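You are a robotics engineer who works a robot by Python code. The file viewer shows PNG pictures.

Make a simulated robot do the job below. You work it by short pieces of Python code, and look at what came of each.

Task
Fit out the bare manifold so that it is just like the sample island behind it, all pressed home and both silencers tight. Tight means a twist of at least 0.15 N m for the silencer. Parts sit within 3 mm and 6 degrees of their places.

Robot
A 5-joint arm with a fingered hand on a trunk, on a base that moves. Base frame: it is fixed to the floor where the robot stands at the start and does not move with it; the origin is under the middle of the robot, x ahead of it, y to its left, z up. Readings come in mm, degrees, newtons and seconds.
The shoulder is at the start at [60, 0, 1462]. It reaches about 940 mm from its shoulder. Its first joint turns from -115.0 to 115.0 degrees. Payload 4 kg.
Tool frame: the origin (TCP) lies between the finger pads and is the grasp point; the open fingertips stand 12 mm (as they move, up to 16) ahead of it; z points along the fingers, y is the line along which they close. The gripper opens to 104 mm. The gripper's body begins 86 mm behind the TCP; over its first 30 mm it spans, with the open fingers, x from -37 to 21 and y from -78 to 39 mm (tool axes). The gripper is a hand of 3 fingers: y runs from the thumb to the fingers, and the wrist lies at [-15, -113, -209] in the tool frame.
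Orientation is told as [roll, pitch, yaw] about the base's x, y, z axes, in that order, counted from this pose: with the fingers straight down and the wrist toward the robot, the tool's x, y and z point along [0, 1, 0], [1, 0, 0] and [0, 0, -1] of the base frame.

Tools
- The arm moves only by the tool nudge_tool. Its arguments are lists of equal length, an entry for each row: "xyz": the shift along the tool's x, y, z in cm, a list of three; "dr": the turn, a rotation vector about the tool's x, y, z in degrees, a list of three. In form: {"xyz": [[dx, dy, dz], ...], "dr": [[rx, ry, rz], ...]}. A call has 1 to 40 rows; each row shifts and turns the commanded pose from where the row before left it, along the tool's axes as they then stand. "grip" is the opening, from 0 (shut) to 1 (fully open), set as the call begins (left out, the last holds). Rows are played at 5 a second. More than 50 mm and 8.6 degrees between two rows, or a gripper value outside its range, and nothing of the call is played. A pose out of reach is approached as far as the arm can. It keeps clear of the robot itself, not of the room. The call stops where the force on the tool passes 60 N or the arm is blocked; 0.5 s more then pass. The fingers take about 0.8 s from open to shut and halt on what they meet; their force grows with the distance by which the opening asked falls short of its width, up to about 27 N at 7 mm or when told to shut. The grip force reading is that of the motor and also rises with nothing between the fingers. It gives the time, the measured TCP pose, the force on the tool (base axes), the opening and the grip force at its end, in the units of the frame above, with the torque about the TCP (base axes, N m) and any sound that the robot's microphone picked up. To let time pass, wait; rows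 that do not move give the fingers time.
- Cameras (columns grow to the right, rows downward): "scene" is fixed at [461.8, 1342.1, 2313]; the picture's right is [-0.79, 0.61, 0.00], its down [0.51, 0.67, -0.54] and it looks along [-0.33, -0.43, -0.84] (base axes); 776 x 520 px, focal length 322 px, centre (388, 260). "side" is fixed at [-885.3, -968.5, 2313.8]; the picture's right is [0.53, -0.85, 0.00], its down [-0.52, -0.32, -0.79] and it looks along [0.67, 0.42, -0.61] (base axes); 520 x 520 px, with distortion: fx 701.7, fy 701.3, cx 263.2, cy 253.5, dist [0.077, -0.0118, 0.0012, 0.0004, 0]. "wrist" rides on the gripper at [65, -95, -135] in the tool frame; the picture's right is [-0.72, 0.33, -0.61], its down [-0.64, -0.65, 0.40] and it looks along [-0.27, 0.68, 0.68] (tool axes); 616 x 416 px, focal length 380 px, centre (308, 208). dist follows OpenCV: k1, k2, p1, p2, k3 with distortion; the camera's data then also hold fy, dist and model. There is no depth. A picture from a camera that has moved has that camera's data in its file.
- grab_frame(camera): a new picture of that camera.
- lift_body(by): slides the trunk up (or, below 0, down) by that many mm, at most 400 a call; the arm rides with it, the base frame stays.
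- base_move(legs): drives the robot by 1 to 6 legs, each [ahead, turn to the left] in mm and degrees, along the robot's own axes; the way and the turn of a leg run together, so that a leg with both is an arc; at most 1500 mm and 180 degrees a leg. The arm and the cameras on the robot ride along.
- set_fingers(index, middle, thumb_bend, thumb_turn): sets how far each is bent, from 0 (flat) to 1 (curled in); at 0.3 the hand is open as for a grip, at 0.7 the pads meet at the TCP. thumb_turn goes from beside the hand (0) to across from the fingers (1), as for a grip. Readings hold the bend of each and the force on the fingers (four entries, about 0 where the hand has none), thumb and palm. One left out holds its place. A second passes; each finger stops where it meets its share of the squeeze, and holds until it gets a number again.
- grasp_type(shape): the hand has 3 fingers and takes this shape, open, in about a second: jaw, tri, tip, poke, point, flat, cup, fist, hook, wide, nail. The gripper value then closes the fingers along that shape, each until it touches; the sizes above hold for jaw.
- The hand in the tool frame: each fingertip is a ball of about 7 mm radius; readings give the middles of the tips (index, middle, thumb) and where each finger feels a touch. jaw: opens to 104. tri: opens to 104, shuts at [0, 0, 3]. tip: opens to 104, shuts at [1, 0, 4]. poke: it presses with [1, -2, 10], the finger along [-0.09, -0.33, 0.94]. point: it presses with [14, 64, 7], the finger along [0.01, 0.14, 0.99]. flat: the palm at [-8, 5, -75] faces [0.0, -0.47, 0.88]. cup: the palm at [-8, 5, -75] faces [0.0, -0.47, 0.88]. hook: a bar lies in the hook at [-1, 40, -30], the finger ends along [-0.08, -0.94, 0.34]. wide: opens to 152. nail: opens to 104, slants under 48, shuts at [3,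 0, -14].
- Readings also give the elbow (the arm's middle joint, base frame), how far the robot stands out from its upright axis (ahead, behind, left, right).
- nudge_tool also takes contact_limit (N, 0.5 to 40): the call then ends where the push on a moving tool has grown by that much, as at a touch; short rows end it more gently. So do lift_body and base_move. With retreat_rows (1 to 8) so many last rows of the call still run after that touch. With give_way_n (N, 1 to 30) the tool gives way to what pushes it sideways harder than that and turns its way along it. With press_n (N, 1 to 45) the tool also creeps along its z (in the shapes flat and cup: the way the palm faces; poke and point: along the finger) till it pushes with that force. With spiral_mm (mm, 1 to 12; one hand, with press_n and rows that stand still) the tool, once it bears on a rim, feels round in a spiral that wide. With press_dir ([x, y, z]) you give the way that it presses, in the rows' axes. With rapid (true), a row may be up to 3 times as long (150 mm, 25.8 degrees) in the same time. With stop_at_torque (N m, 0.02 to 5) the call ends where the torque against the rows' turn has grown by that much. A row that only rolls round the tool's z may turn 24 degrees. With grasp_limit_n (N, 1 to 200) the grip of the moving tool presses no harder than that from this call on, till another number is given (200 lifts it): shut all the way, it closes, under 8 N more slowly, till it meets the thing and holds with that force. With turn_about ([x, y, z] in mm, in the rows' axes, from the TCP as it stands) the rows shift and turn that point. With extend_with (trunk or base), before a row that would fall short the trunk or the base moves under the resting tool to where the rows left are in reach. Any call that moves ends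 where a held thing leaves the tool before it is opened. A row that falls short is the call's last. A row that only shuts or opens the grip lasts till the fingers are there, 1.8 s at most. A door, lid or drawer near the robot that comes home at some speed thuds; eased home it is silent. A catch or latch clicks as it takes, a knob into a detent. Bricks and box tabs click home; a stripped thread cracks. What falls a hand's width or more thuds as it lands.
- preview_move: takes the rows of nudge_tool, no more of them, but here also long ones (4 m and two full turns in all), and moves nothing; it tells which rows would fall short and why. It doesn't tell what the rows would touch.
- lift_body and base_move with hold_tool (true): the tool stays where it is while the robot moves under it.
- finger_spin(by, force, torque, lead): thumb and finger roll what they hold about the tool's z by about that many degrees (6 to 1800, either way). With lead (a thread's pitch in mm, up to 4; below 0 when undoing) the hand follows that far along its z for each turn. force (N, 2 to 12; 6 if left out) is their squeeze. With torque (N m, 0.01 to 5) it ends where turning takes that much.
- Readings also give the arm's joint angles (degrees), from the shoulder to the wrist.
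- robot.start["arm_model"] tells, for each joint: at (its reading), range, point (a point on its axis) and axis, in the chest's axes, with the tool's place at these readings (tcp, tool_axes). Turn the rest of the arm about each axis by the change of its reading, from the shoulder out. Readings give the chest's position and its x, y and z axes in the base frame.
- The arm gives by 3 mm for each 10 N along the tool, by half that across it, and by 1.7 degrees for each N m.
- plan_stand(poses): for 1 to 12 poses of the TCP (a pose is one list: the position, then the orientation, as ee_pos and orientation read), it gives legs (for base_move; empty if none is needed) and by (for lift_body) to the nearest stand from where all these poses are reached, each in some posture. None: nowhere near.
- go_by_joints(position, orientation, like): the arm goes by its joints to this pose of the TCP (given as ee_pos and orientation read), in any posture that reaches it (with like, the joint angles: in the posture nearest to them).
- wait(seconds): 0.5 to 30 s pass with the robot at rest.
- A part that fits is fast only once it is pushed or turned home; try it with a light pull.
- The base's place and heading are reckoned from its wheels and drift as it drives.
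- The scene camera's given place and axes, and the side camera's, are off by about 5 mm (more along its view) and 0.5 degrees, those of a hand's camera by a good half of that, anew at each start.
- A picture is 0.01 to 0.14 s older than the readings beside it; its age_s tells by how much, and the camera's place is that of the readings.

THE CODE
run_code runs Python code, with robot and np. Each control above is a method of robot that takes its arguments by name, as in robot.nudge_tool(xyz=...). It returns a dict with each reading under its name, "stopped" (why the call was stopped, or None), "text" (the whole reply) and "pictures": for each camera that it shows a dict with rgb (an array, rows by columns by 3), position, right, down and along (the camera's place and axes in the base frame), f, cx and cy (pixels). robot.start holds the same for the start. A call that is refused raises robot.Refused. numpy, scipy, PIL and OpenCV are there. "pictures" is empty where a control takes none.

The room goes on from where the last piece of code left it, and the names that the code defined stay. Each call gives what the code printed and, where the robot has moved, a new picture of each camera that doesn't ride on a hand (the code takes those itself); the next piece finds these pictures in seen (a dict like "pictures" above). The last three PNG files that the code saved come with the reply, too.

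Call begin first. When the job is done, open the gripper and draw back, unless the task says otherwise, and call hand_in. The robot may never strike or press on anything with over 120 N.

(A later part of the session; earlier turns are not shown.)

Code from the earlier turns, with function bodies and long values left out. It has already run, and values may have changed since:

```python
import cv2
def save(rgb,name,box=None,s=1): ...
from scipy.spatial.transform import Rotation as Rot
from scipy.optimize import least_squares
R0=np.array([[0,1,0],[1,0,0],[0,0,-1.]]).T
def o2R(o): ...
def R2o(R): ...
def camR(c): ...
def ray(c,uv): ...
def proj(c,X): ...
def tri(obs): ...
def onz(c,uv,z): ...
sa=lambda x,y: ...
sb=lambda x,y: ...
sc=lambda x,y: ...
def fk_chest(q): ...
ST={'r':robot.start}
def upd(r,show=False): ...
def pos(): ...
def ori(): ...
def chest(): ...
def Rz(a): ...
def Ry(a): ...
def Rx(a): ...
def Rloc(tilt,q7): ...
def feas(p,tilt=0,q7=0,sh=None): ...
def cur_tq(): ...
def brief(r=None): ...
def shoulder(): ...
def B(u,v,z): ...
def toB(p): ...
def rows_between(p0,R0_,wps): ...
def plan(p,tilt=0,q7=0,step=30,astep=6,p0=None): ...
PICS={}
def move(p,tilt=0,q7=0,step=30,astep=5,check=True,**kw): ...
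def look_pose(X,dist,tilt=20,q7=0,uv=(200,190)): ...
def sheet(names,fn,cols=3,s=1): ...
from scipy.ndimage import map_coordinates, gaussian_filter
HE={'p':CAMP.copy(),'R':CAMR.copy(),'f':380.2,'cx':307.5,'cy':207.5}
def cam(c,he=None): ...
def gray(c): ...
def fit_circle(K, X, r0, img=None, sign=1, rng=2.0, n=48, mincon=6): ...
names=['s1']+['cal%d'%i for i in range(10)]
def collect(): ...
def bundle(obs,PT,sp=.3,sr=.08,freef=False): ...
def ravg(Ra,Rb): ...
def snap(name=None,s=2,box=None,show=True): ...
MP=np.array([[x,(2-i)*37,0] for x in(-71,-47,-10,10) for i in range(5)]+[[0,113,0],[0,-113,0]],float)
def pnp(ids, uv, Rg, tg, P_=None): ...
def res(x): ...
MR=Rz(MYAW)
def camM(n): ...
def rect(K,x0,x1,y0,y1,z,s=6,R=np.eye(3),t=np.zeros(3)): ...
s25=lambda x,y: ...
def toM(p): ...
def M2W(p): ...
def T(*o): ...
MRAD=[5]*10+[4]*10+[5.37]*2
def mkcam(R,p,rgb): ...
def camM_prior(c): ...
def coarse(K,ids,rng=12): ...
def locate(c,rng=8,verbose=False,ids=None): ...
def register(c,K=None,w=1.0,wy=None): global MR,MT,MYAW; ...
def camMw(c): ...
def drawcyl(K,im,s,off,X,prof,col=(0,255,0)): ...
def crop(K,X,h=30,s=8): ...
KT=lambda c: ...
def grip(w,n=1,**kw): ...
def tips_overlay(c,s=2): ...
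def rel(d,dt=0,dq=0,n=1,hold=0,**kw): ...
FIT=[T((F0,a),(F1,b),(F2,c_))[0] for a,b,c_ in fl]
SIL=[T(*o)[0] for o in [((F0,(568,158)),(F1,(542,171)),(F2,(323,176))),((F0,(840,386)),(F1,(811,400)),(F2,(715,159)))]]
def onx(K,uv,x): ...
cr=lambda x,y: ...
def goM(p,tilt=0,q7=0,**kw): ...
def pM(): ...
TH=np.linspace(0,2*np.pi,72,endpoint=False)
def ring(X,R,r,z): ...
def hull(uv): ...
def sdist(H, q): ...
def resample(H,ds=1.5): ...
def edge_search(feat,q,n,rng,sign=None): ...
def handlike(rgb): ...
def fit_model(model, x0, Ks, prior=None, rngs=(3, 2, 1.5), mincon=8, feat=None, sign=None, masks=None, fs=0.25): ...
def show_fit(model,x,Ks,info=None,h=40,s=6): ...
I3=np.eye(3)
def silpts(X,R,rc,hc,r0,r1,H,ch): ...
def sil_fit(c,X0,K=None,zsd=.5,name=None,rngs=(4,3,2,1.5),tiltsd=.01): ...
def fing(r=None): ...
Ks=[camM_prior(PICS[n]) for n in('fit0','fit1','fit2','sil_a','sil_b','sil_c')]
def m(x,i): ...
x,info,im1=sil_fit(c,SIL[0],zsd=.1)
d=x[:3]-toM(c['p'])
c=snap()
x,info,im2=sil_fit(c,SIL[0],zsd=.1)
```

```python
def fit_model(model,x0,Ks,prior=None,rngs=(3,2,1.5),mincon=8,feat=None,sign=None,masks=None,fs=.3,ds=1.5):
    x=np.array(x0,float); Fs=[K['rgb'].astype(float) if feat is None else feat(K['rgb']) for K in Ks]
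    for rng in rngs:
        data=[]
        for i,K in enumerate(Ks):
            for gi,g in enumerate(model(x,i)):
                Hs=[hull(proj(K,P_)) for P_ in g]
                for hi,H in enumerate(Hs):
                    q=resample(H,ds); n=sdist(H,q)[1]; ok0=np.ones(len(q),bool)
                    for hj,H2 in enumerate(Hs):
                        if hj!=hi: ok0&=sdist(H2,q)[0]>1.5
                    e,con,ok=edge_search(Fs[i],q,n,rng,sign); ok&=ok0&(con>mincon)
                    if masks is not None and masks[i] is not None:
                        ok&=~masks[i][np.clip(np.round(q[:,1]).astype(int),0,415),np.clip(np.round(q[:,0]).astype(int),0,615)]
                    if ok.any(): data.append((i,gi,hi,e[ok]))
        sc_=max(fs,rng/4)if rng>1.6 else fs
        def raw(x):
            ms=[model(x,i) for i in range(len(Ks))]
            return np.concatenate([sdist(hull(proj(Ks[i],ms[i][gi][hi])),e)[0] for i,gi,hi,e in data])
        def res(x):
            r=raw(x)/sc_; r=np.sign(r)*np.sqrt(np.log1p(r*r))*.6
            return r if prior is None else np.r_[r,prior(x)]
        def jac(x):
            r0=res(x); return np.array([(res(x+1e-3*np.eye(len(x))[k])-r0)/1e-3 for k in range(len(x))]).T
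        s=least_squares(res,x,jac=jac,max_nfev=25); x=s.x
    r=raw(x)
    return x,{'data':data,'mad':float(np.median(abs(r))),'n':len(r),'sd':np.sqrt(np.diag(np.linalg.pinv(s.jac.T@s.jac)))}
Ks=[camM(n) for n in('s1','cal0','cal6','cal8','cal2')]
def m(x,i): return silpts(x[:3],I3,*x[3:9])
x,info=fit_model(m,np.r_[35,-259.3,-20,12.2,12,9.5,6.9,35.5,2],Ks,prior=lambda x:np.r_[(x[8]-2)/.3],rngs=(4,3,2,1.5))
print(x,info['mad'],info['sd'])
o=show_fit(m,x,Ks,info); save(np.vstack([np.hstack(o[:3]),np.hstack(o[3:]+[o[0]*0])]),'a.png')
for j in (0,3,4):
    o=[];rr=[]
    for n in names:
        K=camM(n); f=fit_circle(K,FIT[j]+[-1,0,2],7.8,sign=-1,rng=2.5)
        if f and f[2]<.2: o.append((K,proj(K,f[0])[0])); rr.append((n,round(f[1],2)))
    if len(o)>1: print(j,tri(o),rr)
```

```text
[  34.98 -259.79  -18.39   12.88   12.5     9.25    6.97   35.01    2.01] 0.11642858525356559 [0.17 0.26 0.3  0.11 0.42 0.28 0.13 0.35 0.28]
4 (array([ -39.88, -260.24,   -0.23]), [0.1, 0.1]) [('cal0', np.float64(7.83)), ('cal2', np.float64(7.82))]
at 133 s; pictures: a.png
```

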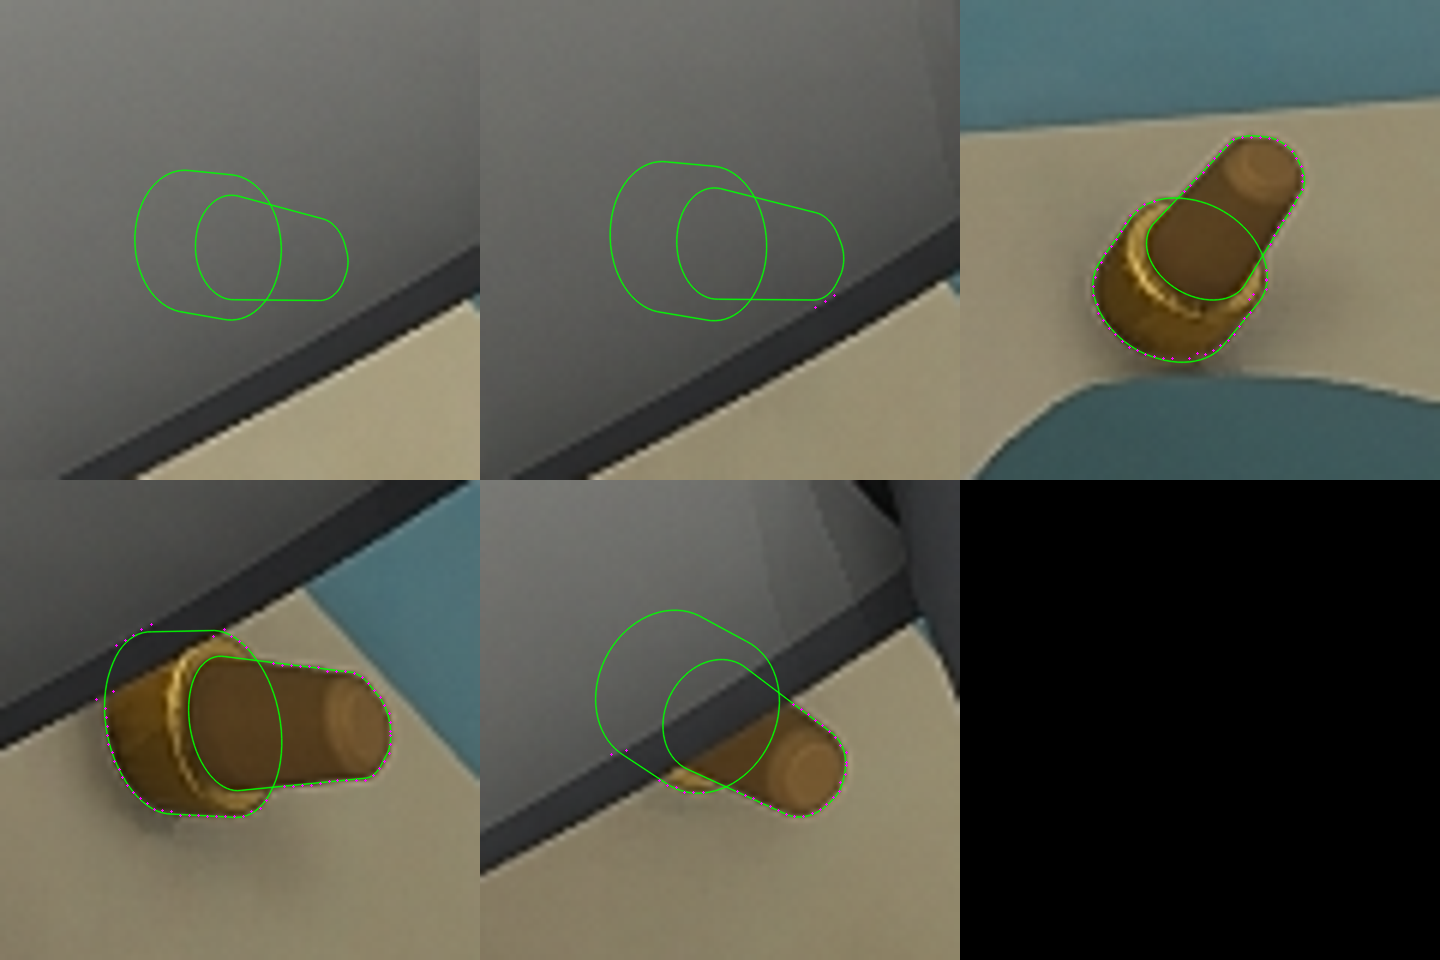

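```python
SILD=(12.6,12,9.4,6.95,35,2)
SIL=[np.array([35,-260,-18.]),np.array([35,-380,-18.])]
c=snap(); x,info,im1=sil_fit(c,SIL[0],zsd=.1); print(x,info['mad'],toM(c['p']))
d=x[:3]-toM(c['p']); d[2]=0; print(d)
if np.linalg.norm(d)>.5: rel(d*1.2,hold=1)
c=snap(); x,info,im2=sil_fit(c,SIL[0],zsd=.1); print(x,info['mad'],toM(c['p']),x[:3]-toM(c['p']))
save(np.hstack([im1,im2]),'b.png')
```

```text
[  34.2  -259.06  -18.07   -0.     -0.  ] 0.1938892238414116 [  35.84 -260.14   -4.26]
[-1.64  1.08  0.  ]
[  34.18 -259.56  -18.04    0.     -0.  ] 0.18706121607980392 [  33.38 -259.43   -4.24] [  0.81  -0.14 -13.81]
at 133 s; pictures: scene, side, b.png
```

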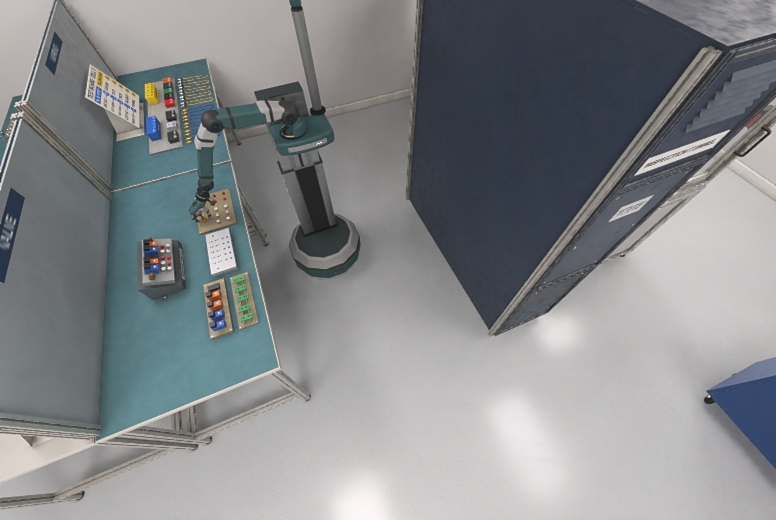

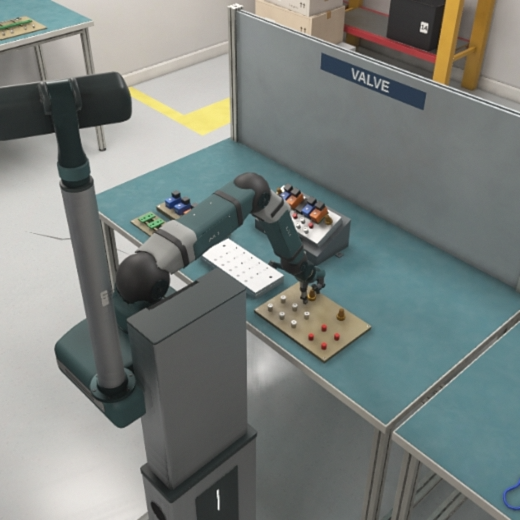

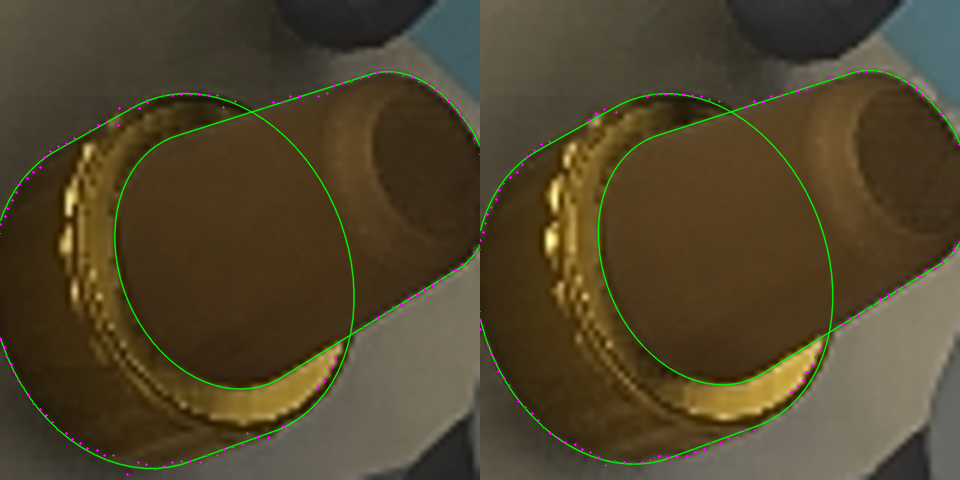

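```python
rel([0,0,-1],hold=1); fing()
r=grip(0,2,grasp_limit_n=10); fing()
c=snap('sil_g0',show=False)
r=rel([0,0,20],n=8,contact_limit=8); fing()
r=rel([0,0,30],n=2,hold=1); fing()
c=snap('sil_g1',2.5)
```

```text
zM -5.6 F [0.0, 0.0, 0.1] ff [0.1, 0.0, 0.1, 0.1, 0.0, 0.0] tips [[0.3, 30.3, 4.0], [-9.7, -3.8, -46.3], [0.0, -31.9, 3.3]] touch None w 46.4 gf 0.1
  zM -5.5 F [1.3, -1.1, 0.0] ff [10.9, 0.0, 0.0, 0.1, 9.2, 0.0] tips [[-0.3, 16.1, 4.3], [-9.5, -4.3, -54.0], [0.4, -18.2, 2.6]] touch [[-0.1, 12.9, 4.0], None, [1.7, -11.7, 3.0]] w 20.6 gf 10.5
  zM 13.3 F [-0.1, 0.6, -0.9] ff [9.4, 0.1, 0.1, 0.1, 9.5, 0.1] tips [[-0.3, 16.1, 4.3], [-7.2, -2.7, -59.3], [0.4, -18.2, 2.6]] touch [[-0.4, 12.2, 3.8], None, [0.9, -12.7, 3.7]] w 20.6 gf 9.8
  zM 44.2 F [0.1, 0.5, 0.0] ff [9.6, 0.1, 0.0, 0.1, 9.5, 0.0] tips [[-0.3, 16.1, 4.3], [-7.2, -2.7, -59.3], [0.4, -18.2, 2.6]] touch [[-0.4, 12.1, 3.6], None, [0.3, -13.8, 3.0]] w 20.6 gf 9.9
at 139 s; pictures: scene, side, sil_g1.png
```

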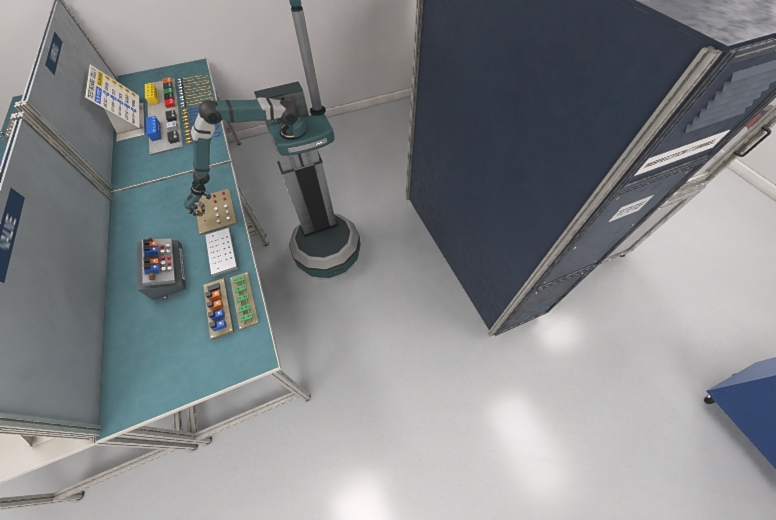

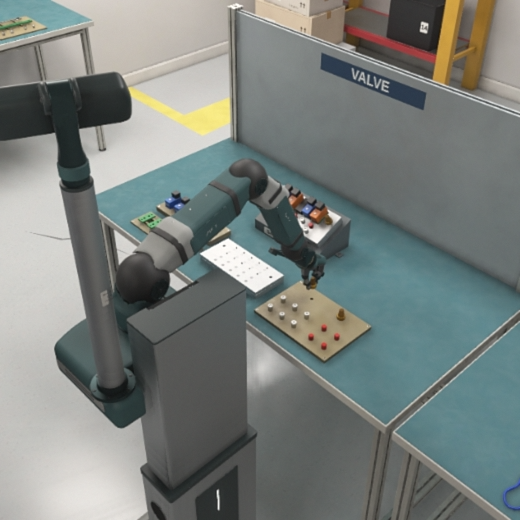

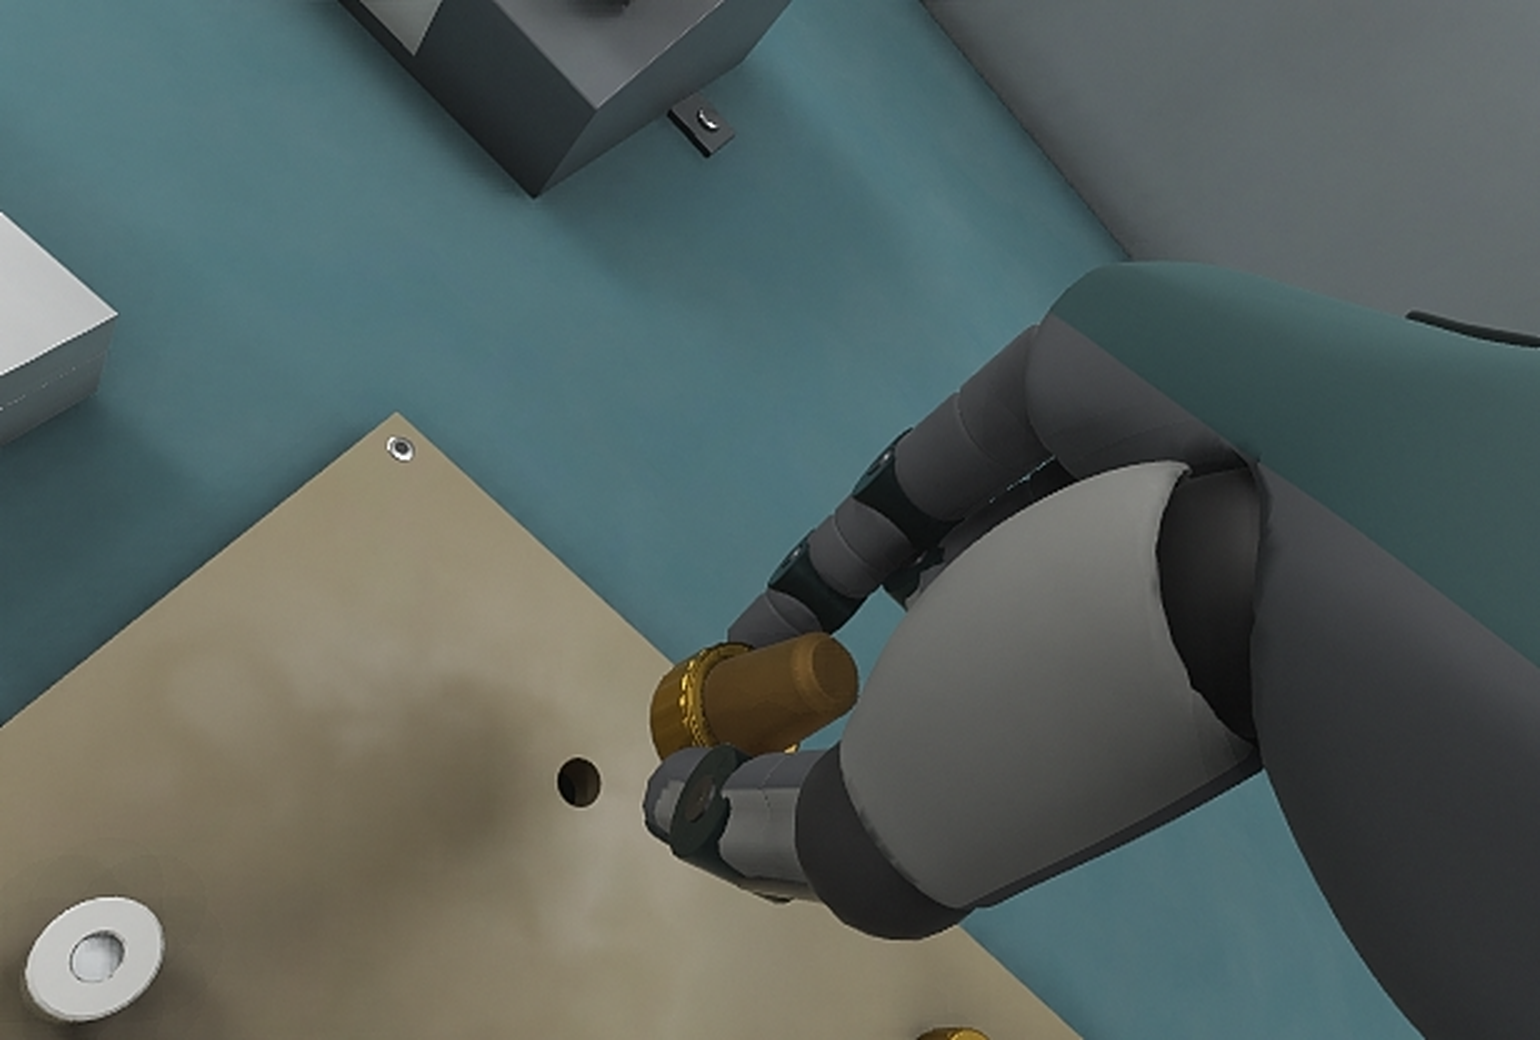

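```python
def KH(c): return mkcam(R0@HE['R'],R0@HE['p'],c['rgb'])   # hand frame: x ahead(fingers), y left, z up
def dil(m,k): return cv2.dilate(m.astype(np.uint8),cv2.getStructuringElement(cv2.MORPH_ELLIPSE,(2*k+1,2*k+1)))>0
def sat_feat(rgb):
    f=rgb.astype(float); return (f[...,0]-f[...,2])/(f[...,0]+f[...,2]+20)*200
def thumbmask(c,grow=2):
    K=KT(c); t=np.array(c['r']['fingertips'][2]); m=np.zeros((416,616),np.uint8)
    pts=[]
    for X,r in ((t,9),(t+[0,-12,-22],13.5),(t+[0,-14,-45],16)):
        uv=proj(K,X)[0]; d=(X-K['position'])@K['along']; pts.append(uv+r*380/d*np.c_[np.cos(TH),np.sin(TH)])
    for a,b in((0,1),(1,2)): cv2.fillConvexPoly(m,np.round(hull(np.vstack([pts[a],pts[b]]))).astype(np.int32),1)
    cv2.fillConvexPoly(m,np.array([[334,305],[345,270],[375,230],[420,198],[470,183],[616,183],[616,416],[340,370]]),1)
    return dil(m,grow)
def sil_hand(c,x0=(0,0,-12.6,0,0)):
    K=KH(c)
    def m(x,i): return silpts(x[:3],Rot.from_rotvec(np.radians([x[3],x[4],0])).as_matrix(),*SILD)
    x,info=fit_model(m,x0,[K],prior=lambda x:np.r_[(x[2]-x0[2])/.5,x[3:5]/3,x[0]/.7],masks=[thumbmask(c)],rngs=(4,3,2,1.5))
    return x,info,show_fit(m,x,[K],info,h=48,s=6)[0]
ims=[]
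for n in('sil_g0','sil_g1'):
    x,info,im=sil_hand(PICS[n]); print(x,info['mad'],info['sd']); ims.append(im)
mk=PICS['sil_g1']['rgb'].copy(); mk[thumbmask(PICS['sil_g1'])]//=2
save(np.hstack(ims),'a.png'); save(mk,'b.png',None,1.5)
f=fit_circle(camM_prior(PICS['sil_g1']),[35,-260,-18],5.3); print('tray hole',f)
# manifold outline
def line_obs(K,A,B_,rng=2,n=40,sign=None):
    P_=A+np.linspace(.03,.97,n)[:,None]*(B_-A); q=proj(K,P_); t=q[-1]-q[0]; t/=np.linalg.norm(t); nn=np.tile([t[1],-t[0]],(n,1))
    e,con,ok=edge_search(gray(K),q,nn,rng); return e[ok&(con>25)]
for nm,A,B_,ax in(('back',[36.1,-134,0],[36.1,134,0],0),('front',[-86.6,-134,0],[-86.6,134,0],0),('left',[-86,134.5,0],[36,134.5,0],1),('right',[-86,-134,0],[36,-134,0],1)):
    v=[]
    for n in names:
        K=camM(n); e=line_obs(K,np.array(A,float),np.array(B_,float),3)
        if len(e)>12: v.append(np.median([onz(K,p_,0)[ax] for p_ in e]))
    print(nm,np.array(v))
```

```text
[  0.12  -0.43 -12.32  -0.42  -0.45] 0.1823871106814199 [0.28 0.15 0.42 0.37 0.42]
[ -0.34  -0.36 -12.51   0.13   0.33] 0.1241441886429171 [0.26 0.14 0.43 0.37 0.45]
tray hole (array([  34.7 , -259.12,  -18.  ]), np.float64(5.277483608510375), 0.06770381956968154)
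back [36.72 36.66 36.36 36.74 36.1  36.73 36.74 36.52 36.74 36.55 36.78]
front [-86.92 -86.94 -87.23 -86.82 -87.64 -86.93 -86.85 -86.97 -86.86 -87.01 -86.88]
left [134.89 134.81 134.73 134.83 134.74 134.78 134.8  134.85]
right [-134.81 -134.78 -134.63 -134.58 -134.65 -134.76 -134.76 -134.81 -134.94]
at 139 s; pictures: a.png, b.png
```

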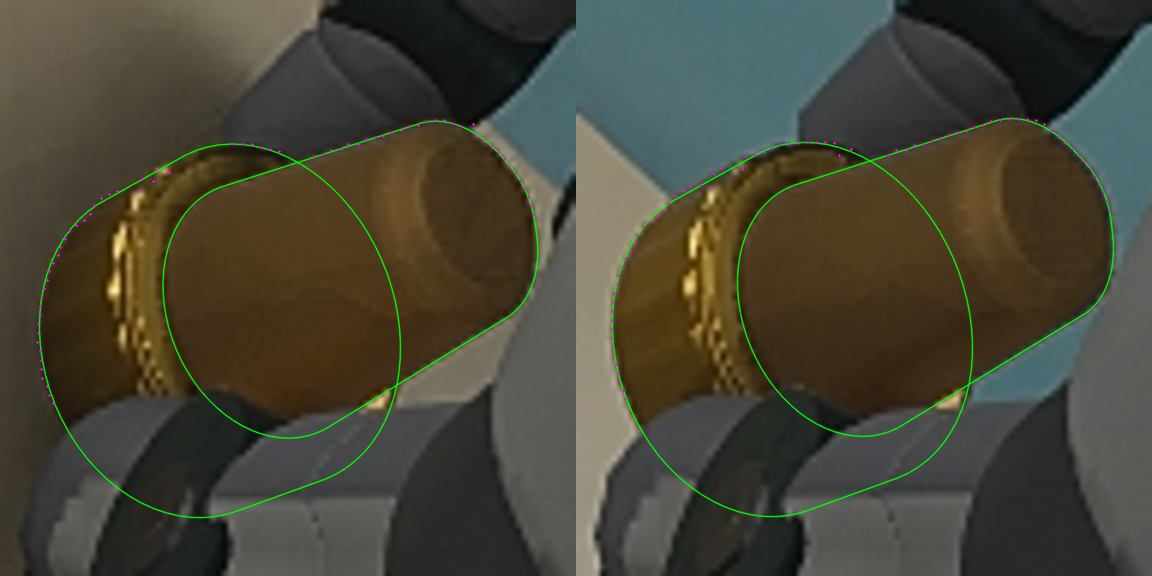

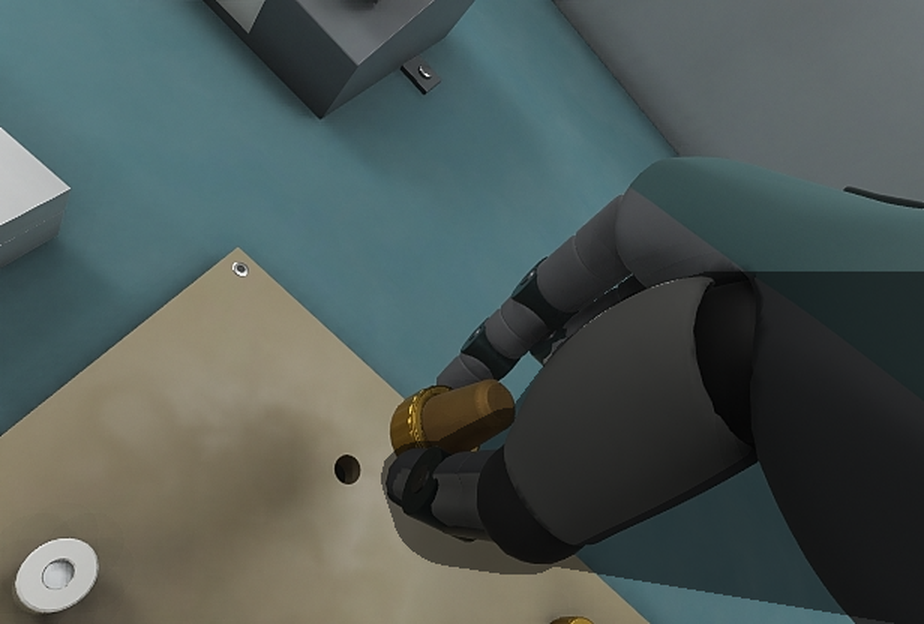

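```python
LM={j:(MP[j].copy(),MRAD[j]+.05,1) for j in range(20)}
LM[20]=(np.array([0,113,-.5]),5.37,1); LM[21]=(np.array([0,-113,-.5]),5.37,1)
EDG=[(np.array(a,float),np.array(b,float)) for a,b in (([36.72,-134,0],[36.72,134,0]),([-86.9,-134,0],[-86.9,134,0]),([-86,134.8,0],[36,134.8,0]),([-86,-134.77,0],[36,-134.77,0]))]
def handmask(c):
    m=thumbmask(c).astype(np.uint8); K=KT(c)
    for t in c['r']['fingertips'][:2]:
        t=np.array(t)
        if t[2]<-35: continue
        uv=proj(K,t)[0]; cv2.fillConvexPoly(m,np.round(hull(np.vstack([uv+19*np.c_[np.cos(TH),np.sin(TH)],[[350,150],[420,110],[616,110],[616,250],[380,250]]]))).astype(np.int32),1)
    return m>0
def inmask(m,uv):
    uv=np.atleast_2d(uv); out=(uv[:,0]<0)|(uv[:,0]>615)|(uv[:,1]<0)|(uv[:,1]>415)
    return out|m[np.clip(np.round(uv[:,1]).astype(int),0,415),np.clip(np.round(uv[:,0]).astype(int),0,615)]
def coarse(K,ids,rng,img):
    th=np.linspace(0,2*np.pi,12,endpoint=False); rg=np.c_[np.cos(th),np.sin(th),0*th]
    Pi=np.array([LM[j][0]+rg*(LM[j][1]*.6 if LM[j][2]>0 else LM[j][1]-1.5) for j in ids]); Po=np.array([LM[j][0]+rg*(LM[j][1]+1.5) for j in ids]); sg=np.array([LM[j][2] for j in ids])[:,None]
    def samp(P_):
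        uv=proj(K,P_.reshape(-1,3)); return sg*map_coordinates(img,[uv[:,1],uv[:,0]],order=1,mode='nearest').reshape(len(ids),-1)
    best=None
    for dx in np.arange(-rng,rng+.1,1):
        for dy in np.arange(-rng,rng+.1,1):
            d=np.array([dx,dy,0]); s=np.clip(np.sort(samp(Po+d),1)[:,2]-np.sort(samp(Pi+d),1)[:,-2],0,40).sum()-.3*np.hypot(dx,dy)
            if best is None or s>best[0]: best=(s,d)
    return best[1]
def locate(c,rng=3,verbose=False,edges=True,LMs=None):
    K=camM_prior(c); img=gray(K); hm=handmask(c); K0=dict(K)
    ids0=[j for j in LM if not inmask(hm,proj(K,LM[j][0]))[0] and (LM[j][0]-K['position'])@K['along']>30]
    if rng and ids0: K['position']=K['position']-coarse(K,ids0,rng,img)
    Rp=camR(K); tp=K['position']-Rp@HE['R'].T@HE['p']; zp=toM(c['p'])[2]
    def mk(x):
        R=Rot.from_rotvec(np.radians(x[3:])).as_matrix()@Rp
        return mkcam(R,tp+x[:3]+R@HE['R'].T@HE['p'],c['rgb'])
    x=np.zeros(6)
    for it in range(2):
        ii=[];uv=[];rr=[]
        for j in ids0:
            X,r0,sg=LM[j]; f=fit_circle(K,X,r0,img,sign=sg,rng=2.0 if it==0 else 1.3)
            if f and f[2]<.16 and abs(f[1]-r0)<.3: ii.append(j); uv.append(proj(K,f[0])[0])
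        eo=[]
        if edges and (ii or it):
            for A,B_ in EDG:
                P_=A+np.linspace(0,1,int(np.linalg.norm(B_-A)/4))[:,None]*(B_-A); P_=P_[(P_-K['position'])@K['along']>40]
                if len(P_)<5: continue
                q=proj(K,P_); t=q[-1]-q[0]; t/=np.linalg.norm(t); e,con,ok=edge_search(img,q,np.tile([t[1],-t[0]],(len(q),1)),3 if it==0 else 1.5)
                ok&=(con>20)&~inmask(hm,q)
                if ok.sum()>=5: eo.append((P_[0],P_[-1],e[ok]))
        if len(ii)<1 and it==1: print('locate: too few',ii); return None
        uv=np.array(uv).reshape(-1,2); P3=np.array([LM[j][0] for j in ii]).reshape(-1,3)
        rob=lambda r:np.sign(r)*np.sqrt(np.log1p((r/2)**2))*2
        def res(x):
            Kx=mk(x); out=[rob(((proj(Kx,P3)-uv)/.07).ravel())] if ii else []
            for A,B_,e in eo:
                a,b=proj(Kx,[A,B_]); t=(b-a)/np.linalg.norm(b-a); out.append(rob(((e-a)@[t[1],-t[0]])/.3)*min(1,np.sqrt(3/len(e))))
            return np.concatenate(out+[x[:2]/3,[x[2]/.8],x[3:5]/.1,[x[5]/.4]])
        s=least_squares(res,x,x_scale=[1,1,1,.1,.1,.1]); x=s.x; K=mk(x)
    K['n']=len(ii); K['ids']=ii; K['ne']=len(eo); K['rms']=float((proj(K,P3)-uv).std()); K['sd']=np.sqrt(np.diag(np.linalg.inv(s.jac.T@s.jac)))
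    K['Rt']=camR(K)@HE['R'].T; K['pt']=K['position']-K['Rt']@HE['p']; K['Rh']=K['Rt']@R0.T
    if verbose: print('loc n',K['n'],K['ne'],'rms %.3f'%K['rms'],'tcpM',K['pt'],'sd',K['sd'][:3],'ori',R2o(K['Rt']),'vs read',toM(c['p'])-K['pt'])
    return K
def settle(): return upd(robot.wait(seconds=.5))
def servo(target,h=(0,0,0),tol=.3,ztol=.8,nmax=8,level=True,verbose=True,**kw):
    # bring hand-frame point h to target (manifold frame)
    target=np.array(target,float)
    for i in range(nmax):
        c=snap(); K=locate(c); e=target-(K['pt']+K['Rh']@np.array(h,float)); o=R2o(K['Rt'])
        lv=level and (abs(o[0])>.35 or abs(o[1])>.35)
        if verbose: print('  servo',i,'err',e,'ori',o,'n',K['n'],K['ne'],'sd',K['sd'][:3])
        if np.hypot(*e[:2])<tol and abs(e[2])<ztol and not lv: break
        if i==nmax-1: print('  servo did not settle'); break
        if np.linalg.norm(e)>15: raise RuntimeError('servo error too large')
        if abs(e[2])<ztol*.6: e[2]=0
        rel(e,dt=-o[1] if lv else 0,dq=-o[0]/.6 if lv else 0,hold=1,**kw)
    return c,K
goM([0,-113,45]); settle(); c=snap(); K=register(c)
h=np.array([-.2,-.4,-12.5])
c,K=servo([0,-113,22],h,ztol=1.5) if False else (None,None)
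rel([0,0,-10],hold=1); c,K=servo([0,-113,20],h,ztol=1.5); snap('a')
print(sil_hand(c)[0])
```

```text
loc n 12 3 rms 0.047 tcpM [   0.3  -113.66   46.06] sd [0.04 0.02 0.06] ori [-0.16 -0.   18.15] vs read [-1.12  0.35 -0.6 ]
reg [620.07  13.71 889.49] -15.51
  servo 0 err [-0.44  1.28 -3.81] ori [-0.12  0.08 18.15] n 11 3 sd [0.03 0.02 0.07]
  servo 1 err [0.37 0.82 0.85] ori [-0.07  0.07 18.17] n 11 3 sd [0.03 0.02 0.07]
  servo 2 err [-0.24 -0.25  0.6 ] ori [-0.06  0.03 18.19] n 11 3 sd [0.03 0.02 0.07]
  servo 3 err [-0.15 -0.18  0.65] ori [-0.04  0.04 18.19] n 11 3 sd [0.03 0.02 0.07]
[ -0.55  -0.64 -12.73   0.03   0.03]
at 143 s; pictures: scene, side, a.png
```

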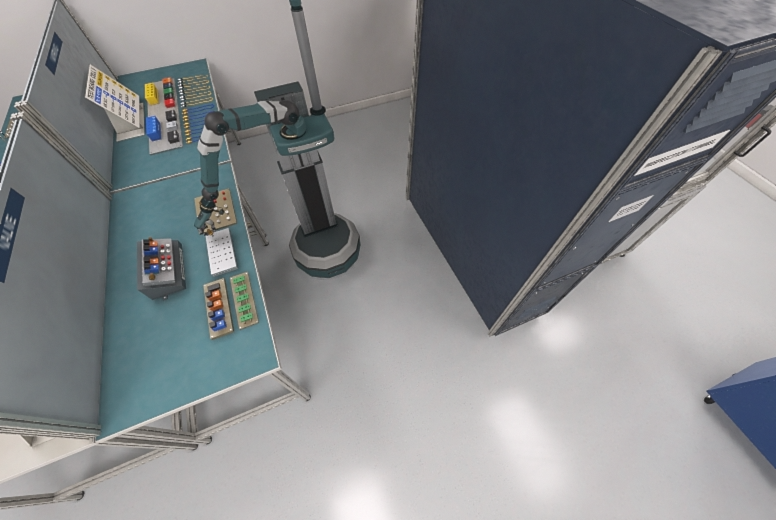

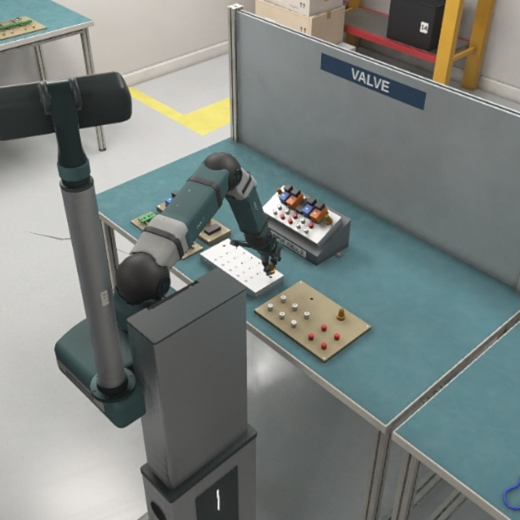

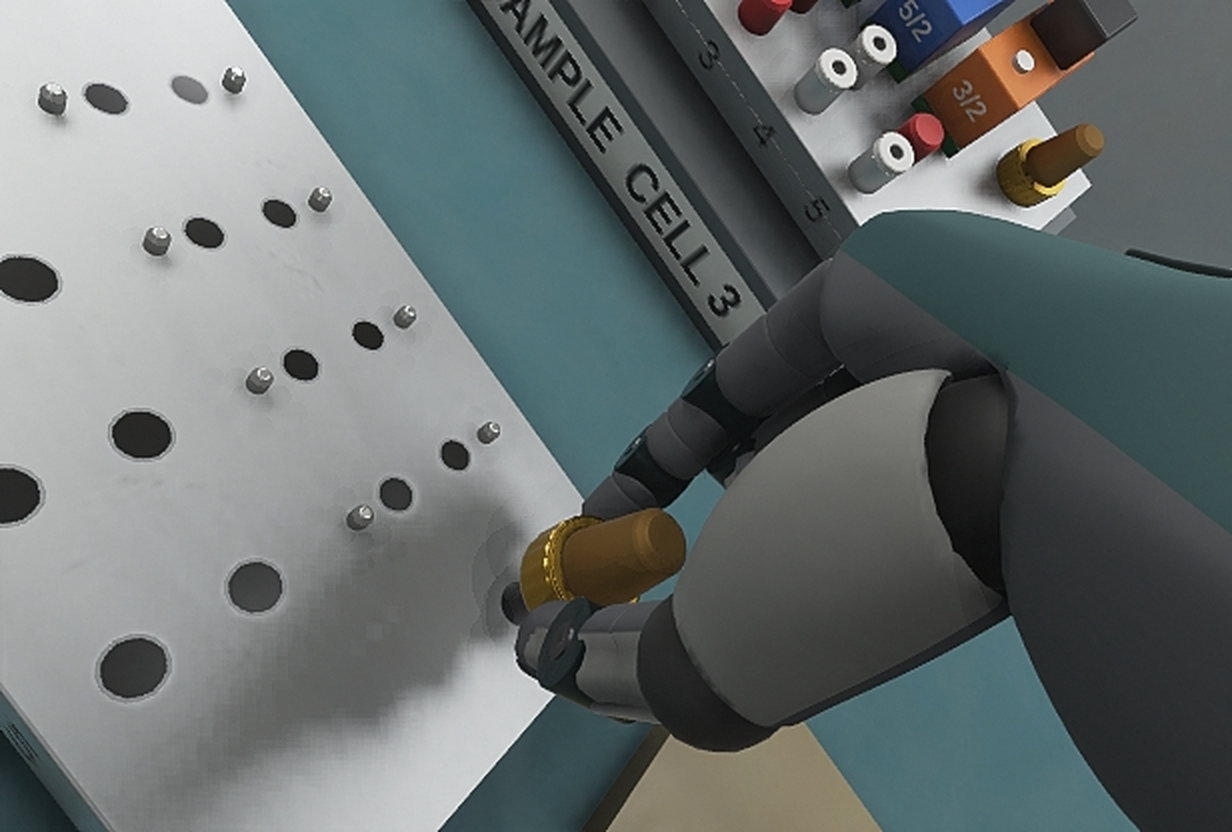

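```python
def where(h=(0,0,0),c=None):
    c=c or snap(); K=locate(c); p=K['pt']+K['Rh']@np.array(h,float); r=ST['r']
    print('  at',p,'F',MR.T@np.array(r['ft_force']),'M',r['moment'],'ff',r['finger forces'],'w',r['gripper_width'],'n',K['n'], sounds(r)); return p
def sounds(r):
    return {k:v for k,v in r.items() if 'sound' in k or 'hear' in k or 'mic' in k} or ''
h=np.array([-.3,-.5,-12.6])
rel([0,0,-6],n=3,contact_limit=2,hold=1); where(h)
c,K=servo([0,-113,13],h,ztol=1.2,contact_limit=3)
for i in range(6):
    r=rel([0,0,-2],n=2,contact_limit=2.5); settle(); p=where(h)
    if r['stopped'] or ST['r']['ft_force'][2]>2: break
c=snap('a'); print(sil_hand(c)[0]); print(r['text'])
```

```text
at [  -0.44 -112.9    12.9 ] F [ 0.32 -0.02  0.5 ] M [-0.02, 0.01, 0.0] ff [9.0, 0.1, 0.0, 0.1, 9.0, 0.1] w 19.8 n 11 
  servo 0 err [ 0.44 -0.1   0.09] ori [-0.03  0.03 18.19] n 11 3 sd [0.03 0.02 0.07]
  servo 1 err [ 0.4  -0.13  0.31] ori [-0.02  0.01 18.2 ] n 11 3 sd [0.03 0.02 0.07]
  servo 2 err [-0.7   0.27  0.66] ori [-0.03  0.03 18.18] n 11 3 sd [0.03 0.02 0.06]
  servo 3 err [ 0.17 -0.12 -0.07] ori [-0.06 -0.01 18.19] n 11 3 sd [0.03 0.02 0.06]
  at [   0.11 -112.93   10.73] F [ 0.24  0.27 -1.2 ] M [-0.03, 0.02, -0.03] ff [9.0, 0.0, 0.1, 0.0, 8.9, 0.1] w 19.8 n 11 
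  at [   0.05 -112.87    8.73] F [ 0.72 -1.46 -0.6 ] M [0.01, 0.0, 0.04] ff [9.5, 0.1, 0.0, 0.0, 9.4, 0.0] w 20.7 n 11 
  at [   0.14 -112.89    7.41] F [-0.18  0.26 -1.  ] M [0.0, 0.0, -0.01] ff [9.2, 0.0, 0.0, 0.0, 9.5, 0.0] w 20.7 n 11 
  at [  -0.04 -112.78    5.31] F [-0.55 -0.26  0.1 ] M [0.0, -0.04, -0.01] ff [8.9, 0.0, 0.1, 0.0, 9.5, 0.0] w 20.6 n 11 
STOPPED stopped in row 2: the force on the tool changed by as much as was asked; the commanded pose now lies on the row's line, as far along as the tool got
  at [   0.02 -112.76    5.1 ] F [0.14 0.97 0.7 ] M [0.0, -0.02, 0.01] ff [9.4, 0.0, 0.0, 0.1, 9.7, 0.1] w 21.1 n 11 
[ -0.35  -0.9  -12.7   -0.43   0.  ]
clock: 151.8
ee_pos: [590.9, -94.6, 906.3]
orientation: [0.0, 0.0, 2.8]
ft_force: [-0.4, 0.3, 0.8]
moment: [0.04, -0.03, -0.01]
gripper_width: 21.1
grip_force: 10.0
shape: tip
bend: [0.63, 1.0, 0.61, 1.0]
finger forces: [9.3, 0.1, 0.1, 0.1, 9.7, 0.0]
fingertips: [[-0.3, 16.1, 4.3], [-7.2, -2.7, -59.3], [0.1, -19.0, 3.2]]
touch: [[-0.4, 11.3, 3.4], -, [-0.8, -12.7, 2.6]]
joint angles: [72.3, 70.1, 0.0, 85.1, 0.0, -12.2, 0.0]
elbow: [296.3, -126.2, 1421.0]
joints allow a turn about the tool's z of: [0.0, 0.0]
trunk travel left (down, up): [-856.0, 134.0]
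robot x, y, heading: [-50.4, -198.6, 75.0]
stands out: [311.0, 286.0, 326.0, 640.0]
chest position: [-51.2, -196.8, 1342.6]
chest axes: [[0.2578, 0.9662, 0.0], [-0.9662, 0.2578, 0.0], [0.0, 0.0, 1.0]]
stopped in row 2: the force on the tool changed by as much as was asked; the commanded pose now lies on the row's line, as far along as the tool got
at 152 s; pictures: scene, side, a.png
```

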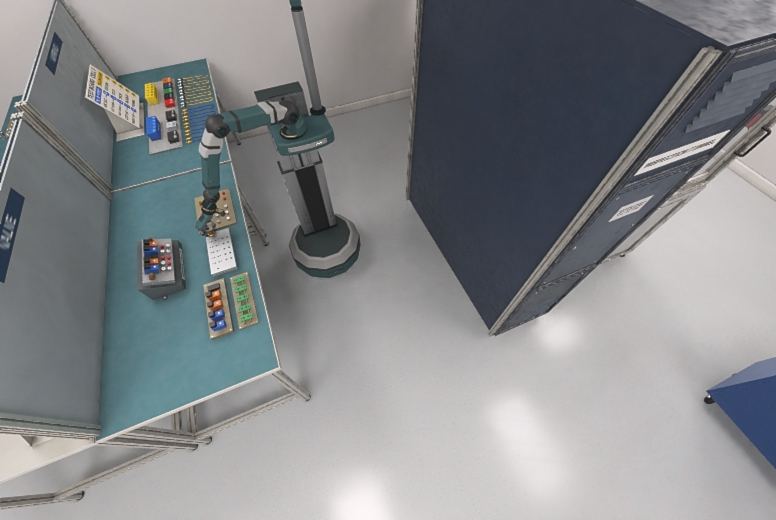

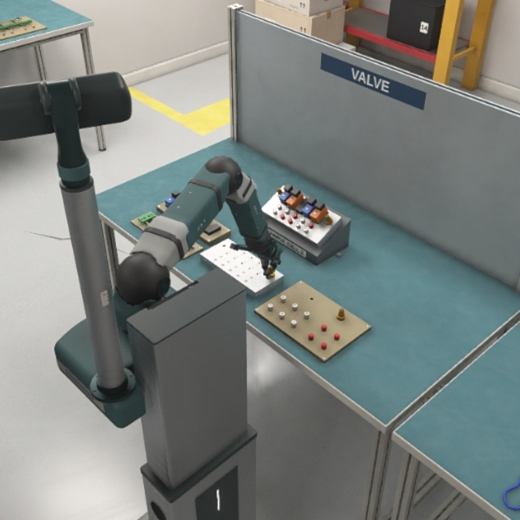

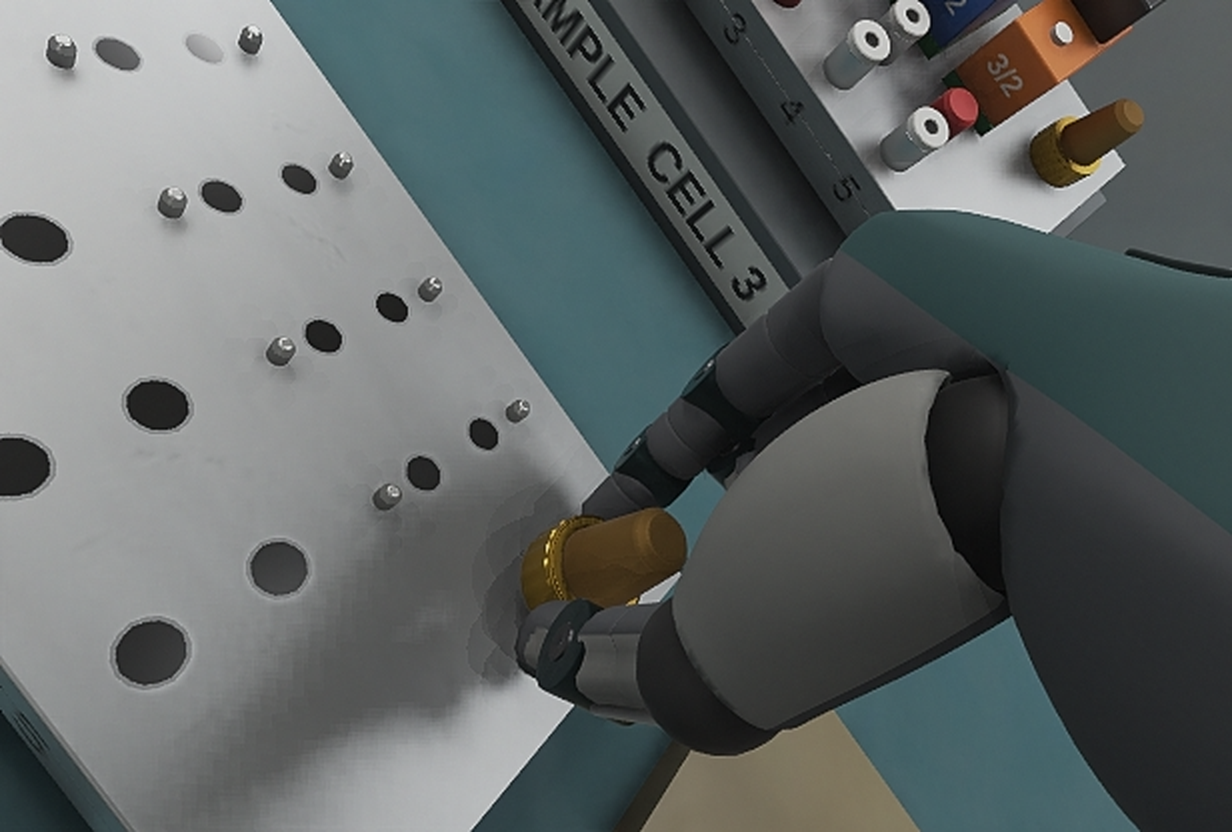

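```python
rel([0,0,-1]); settle(); where(h)
rel([1.5,0,0]); settle(); where(h); print(sil_hand(snap())[0])
rel([-3,0,0]); settle(); where(h); print(sil_hand(snap())[0])
rel([1.5,0,0]); settle(); where(h); print(sil_hand(snap())[0])
```

```text
at [   0.01 -112.76    4.89] F [-0.04  0.51  3.1 ] M [0.0, -0.01, 0.01] ff [9.4, 0.0, 0.0, 0.1, 9.9, 0.1] w 21.1 n 11 
  at [   0.28 -112.89    4.78] F [-2.11  0.87  3.  ] M [0.01, -0.01, 0.01] ff [9.1, 0.0, 0.1, 0.0, 10.3, 0.0] w 21.1 n 11 
[ -0.45  -0.78 -12.73  -0.17   0.34]
  at [  -0.78 -112.83    4.88] F [2.93 0.29 2.4 ] M [-0.01, -0.02, 0.0] ff [11.4, 0.0, 0.0, 0.0, 8.4, 0.0] w 21.3 n 11 
[  0.58  -0.92 -12.35  -0.27  -0.36]
  at [  -0.43 -112.78    5.  ] F [0.39 0.11 0.5 ] M [0.02, -0.01, -0.02] ff [9.6, 0.0, 0.0, 0.0, 9.1, 0.0] w 20.9 n 11 
[  0.11  -0.84 -12.44  -0.23  -0.26]
at 156 s; pictures: scene, side
```

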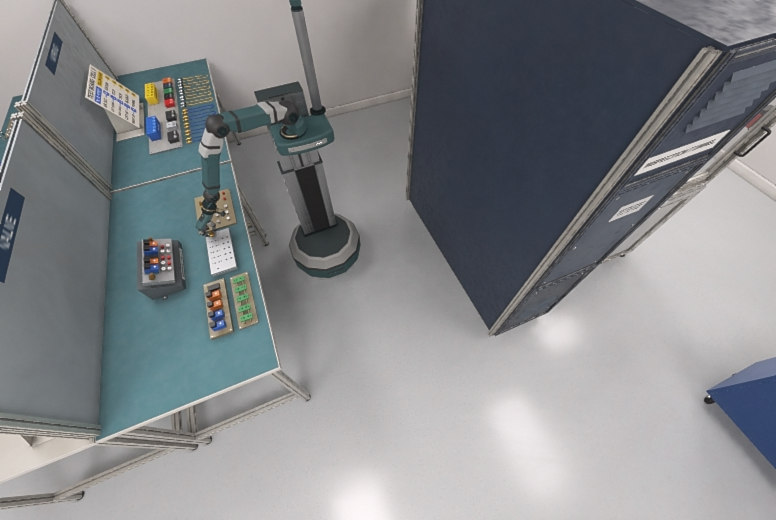

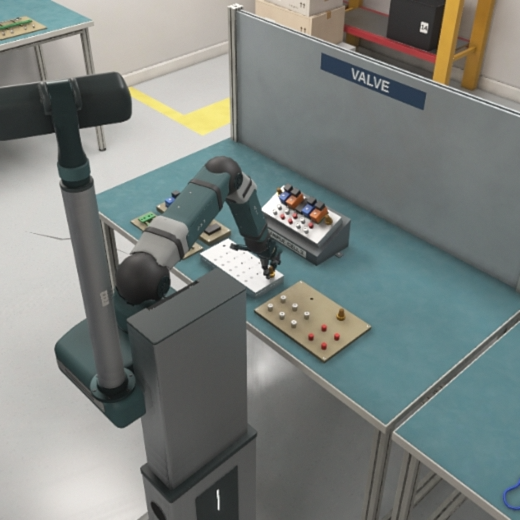

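```python
rel([0.3,0,-.7]); settle(); where(h)
r=upd(robot.finger_spin(by=360,force=6,torque=0.18,lead=1.25)); print(r['text'])
def sil_M(c,y,z0):
    K=locate(c)
    def m(x,i): return silpts(x[:3],Rot.from_rotvec(np.radians([x[3],x[4],0])).as_matrix(),*SILD)
    x,info=fit_model(m,[0,y,z0,0,0],[K],prior=lambda x:np.r_[(x[:2]-[0,y])/.15,x[3:5]/2],masks=[thumbmask(c)],rngs=(5,3,2,1.5))
    print('  silencer',x,'mad %.2f'%info['mad'],'tcp',K['pt']); return x,show_fit(m,x,[K],info,h=48,s=6)[0]
c=snap('a'); x,im=sil_M(c,-113,3.5); save(im,'b.png')
```

```text
at [  -0.31 -112.79    4.78] F [ 0.2  -0.36  2.8 ] M [0.01, -0.01, 0.01] ff [9.4, 0.0, 0.0, 0.1, 9.4, 0.1] w 21.0 n 11 
clock: 177.5
ee_pos: [592.1, -95.6, 904.8]
orientation: [0.0, 0.0, 2.7]
ft_force: [-0.4, 0.2, -0.2]
moment: [0.01, 0.0, 0.0]
gripper_width: 28.0
grip_force: 0.1
shape: tip
bend: [0.6, 0.96, 0.61, 1.0]
finger forces: [0.0, 0.1, 0.1, 0.0, 0.0, 0.0]
fingertips: [[7.0, 19.3, 3.4], [-8.4, -2.7, -50.5], [-6.5, -21.2, 2.8]]
joint angles: [72.4, 70.5, 0.0, 84.7, 0.0, -12.2, 0.0]
elbow: [297.9, -121.1, 1421.5]
trunk travel left (down, up): [-856.0, 134.0]
robot x, y, heading: [-50.4, -198.6, 75.0]
stands out: [311.0, 286.0, 326.0, 641.0]
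chest position: [-49.9, -196.3, 1344.0]
chest axes: [[0.2577, 0.9662, 0.0], [-0.9662, 0.2577, 0.0001], [0.0001, 0.0, 1.0]]
fingers rolled: 359.0
strokes: 10
  silencer [   0.04 -113.04    3.46   -0.22   -0.66] mad 0.13 tcp [   0.47 -112.18   15.25]
at 178 s; pictures: scene, side, a.png, b.png
```

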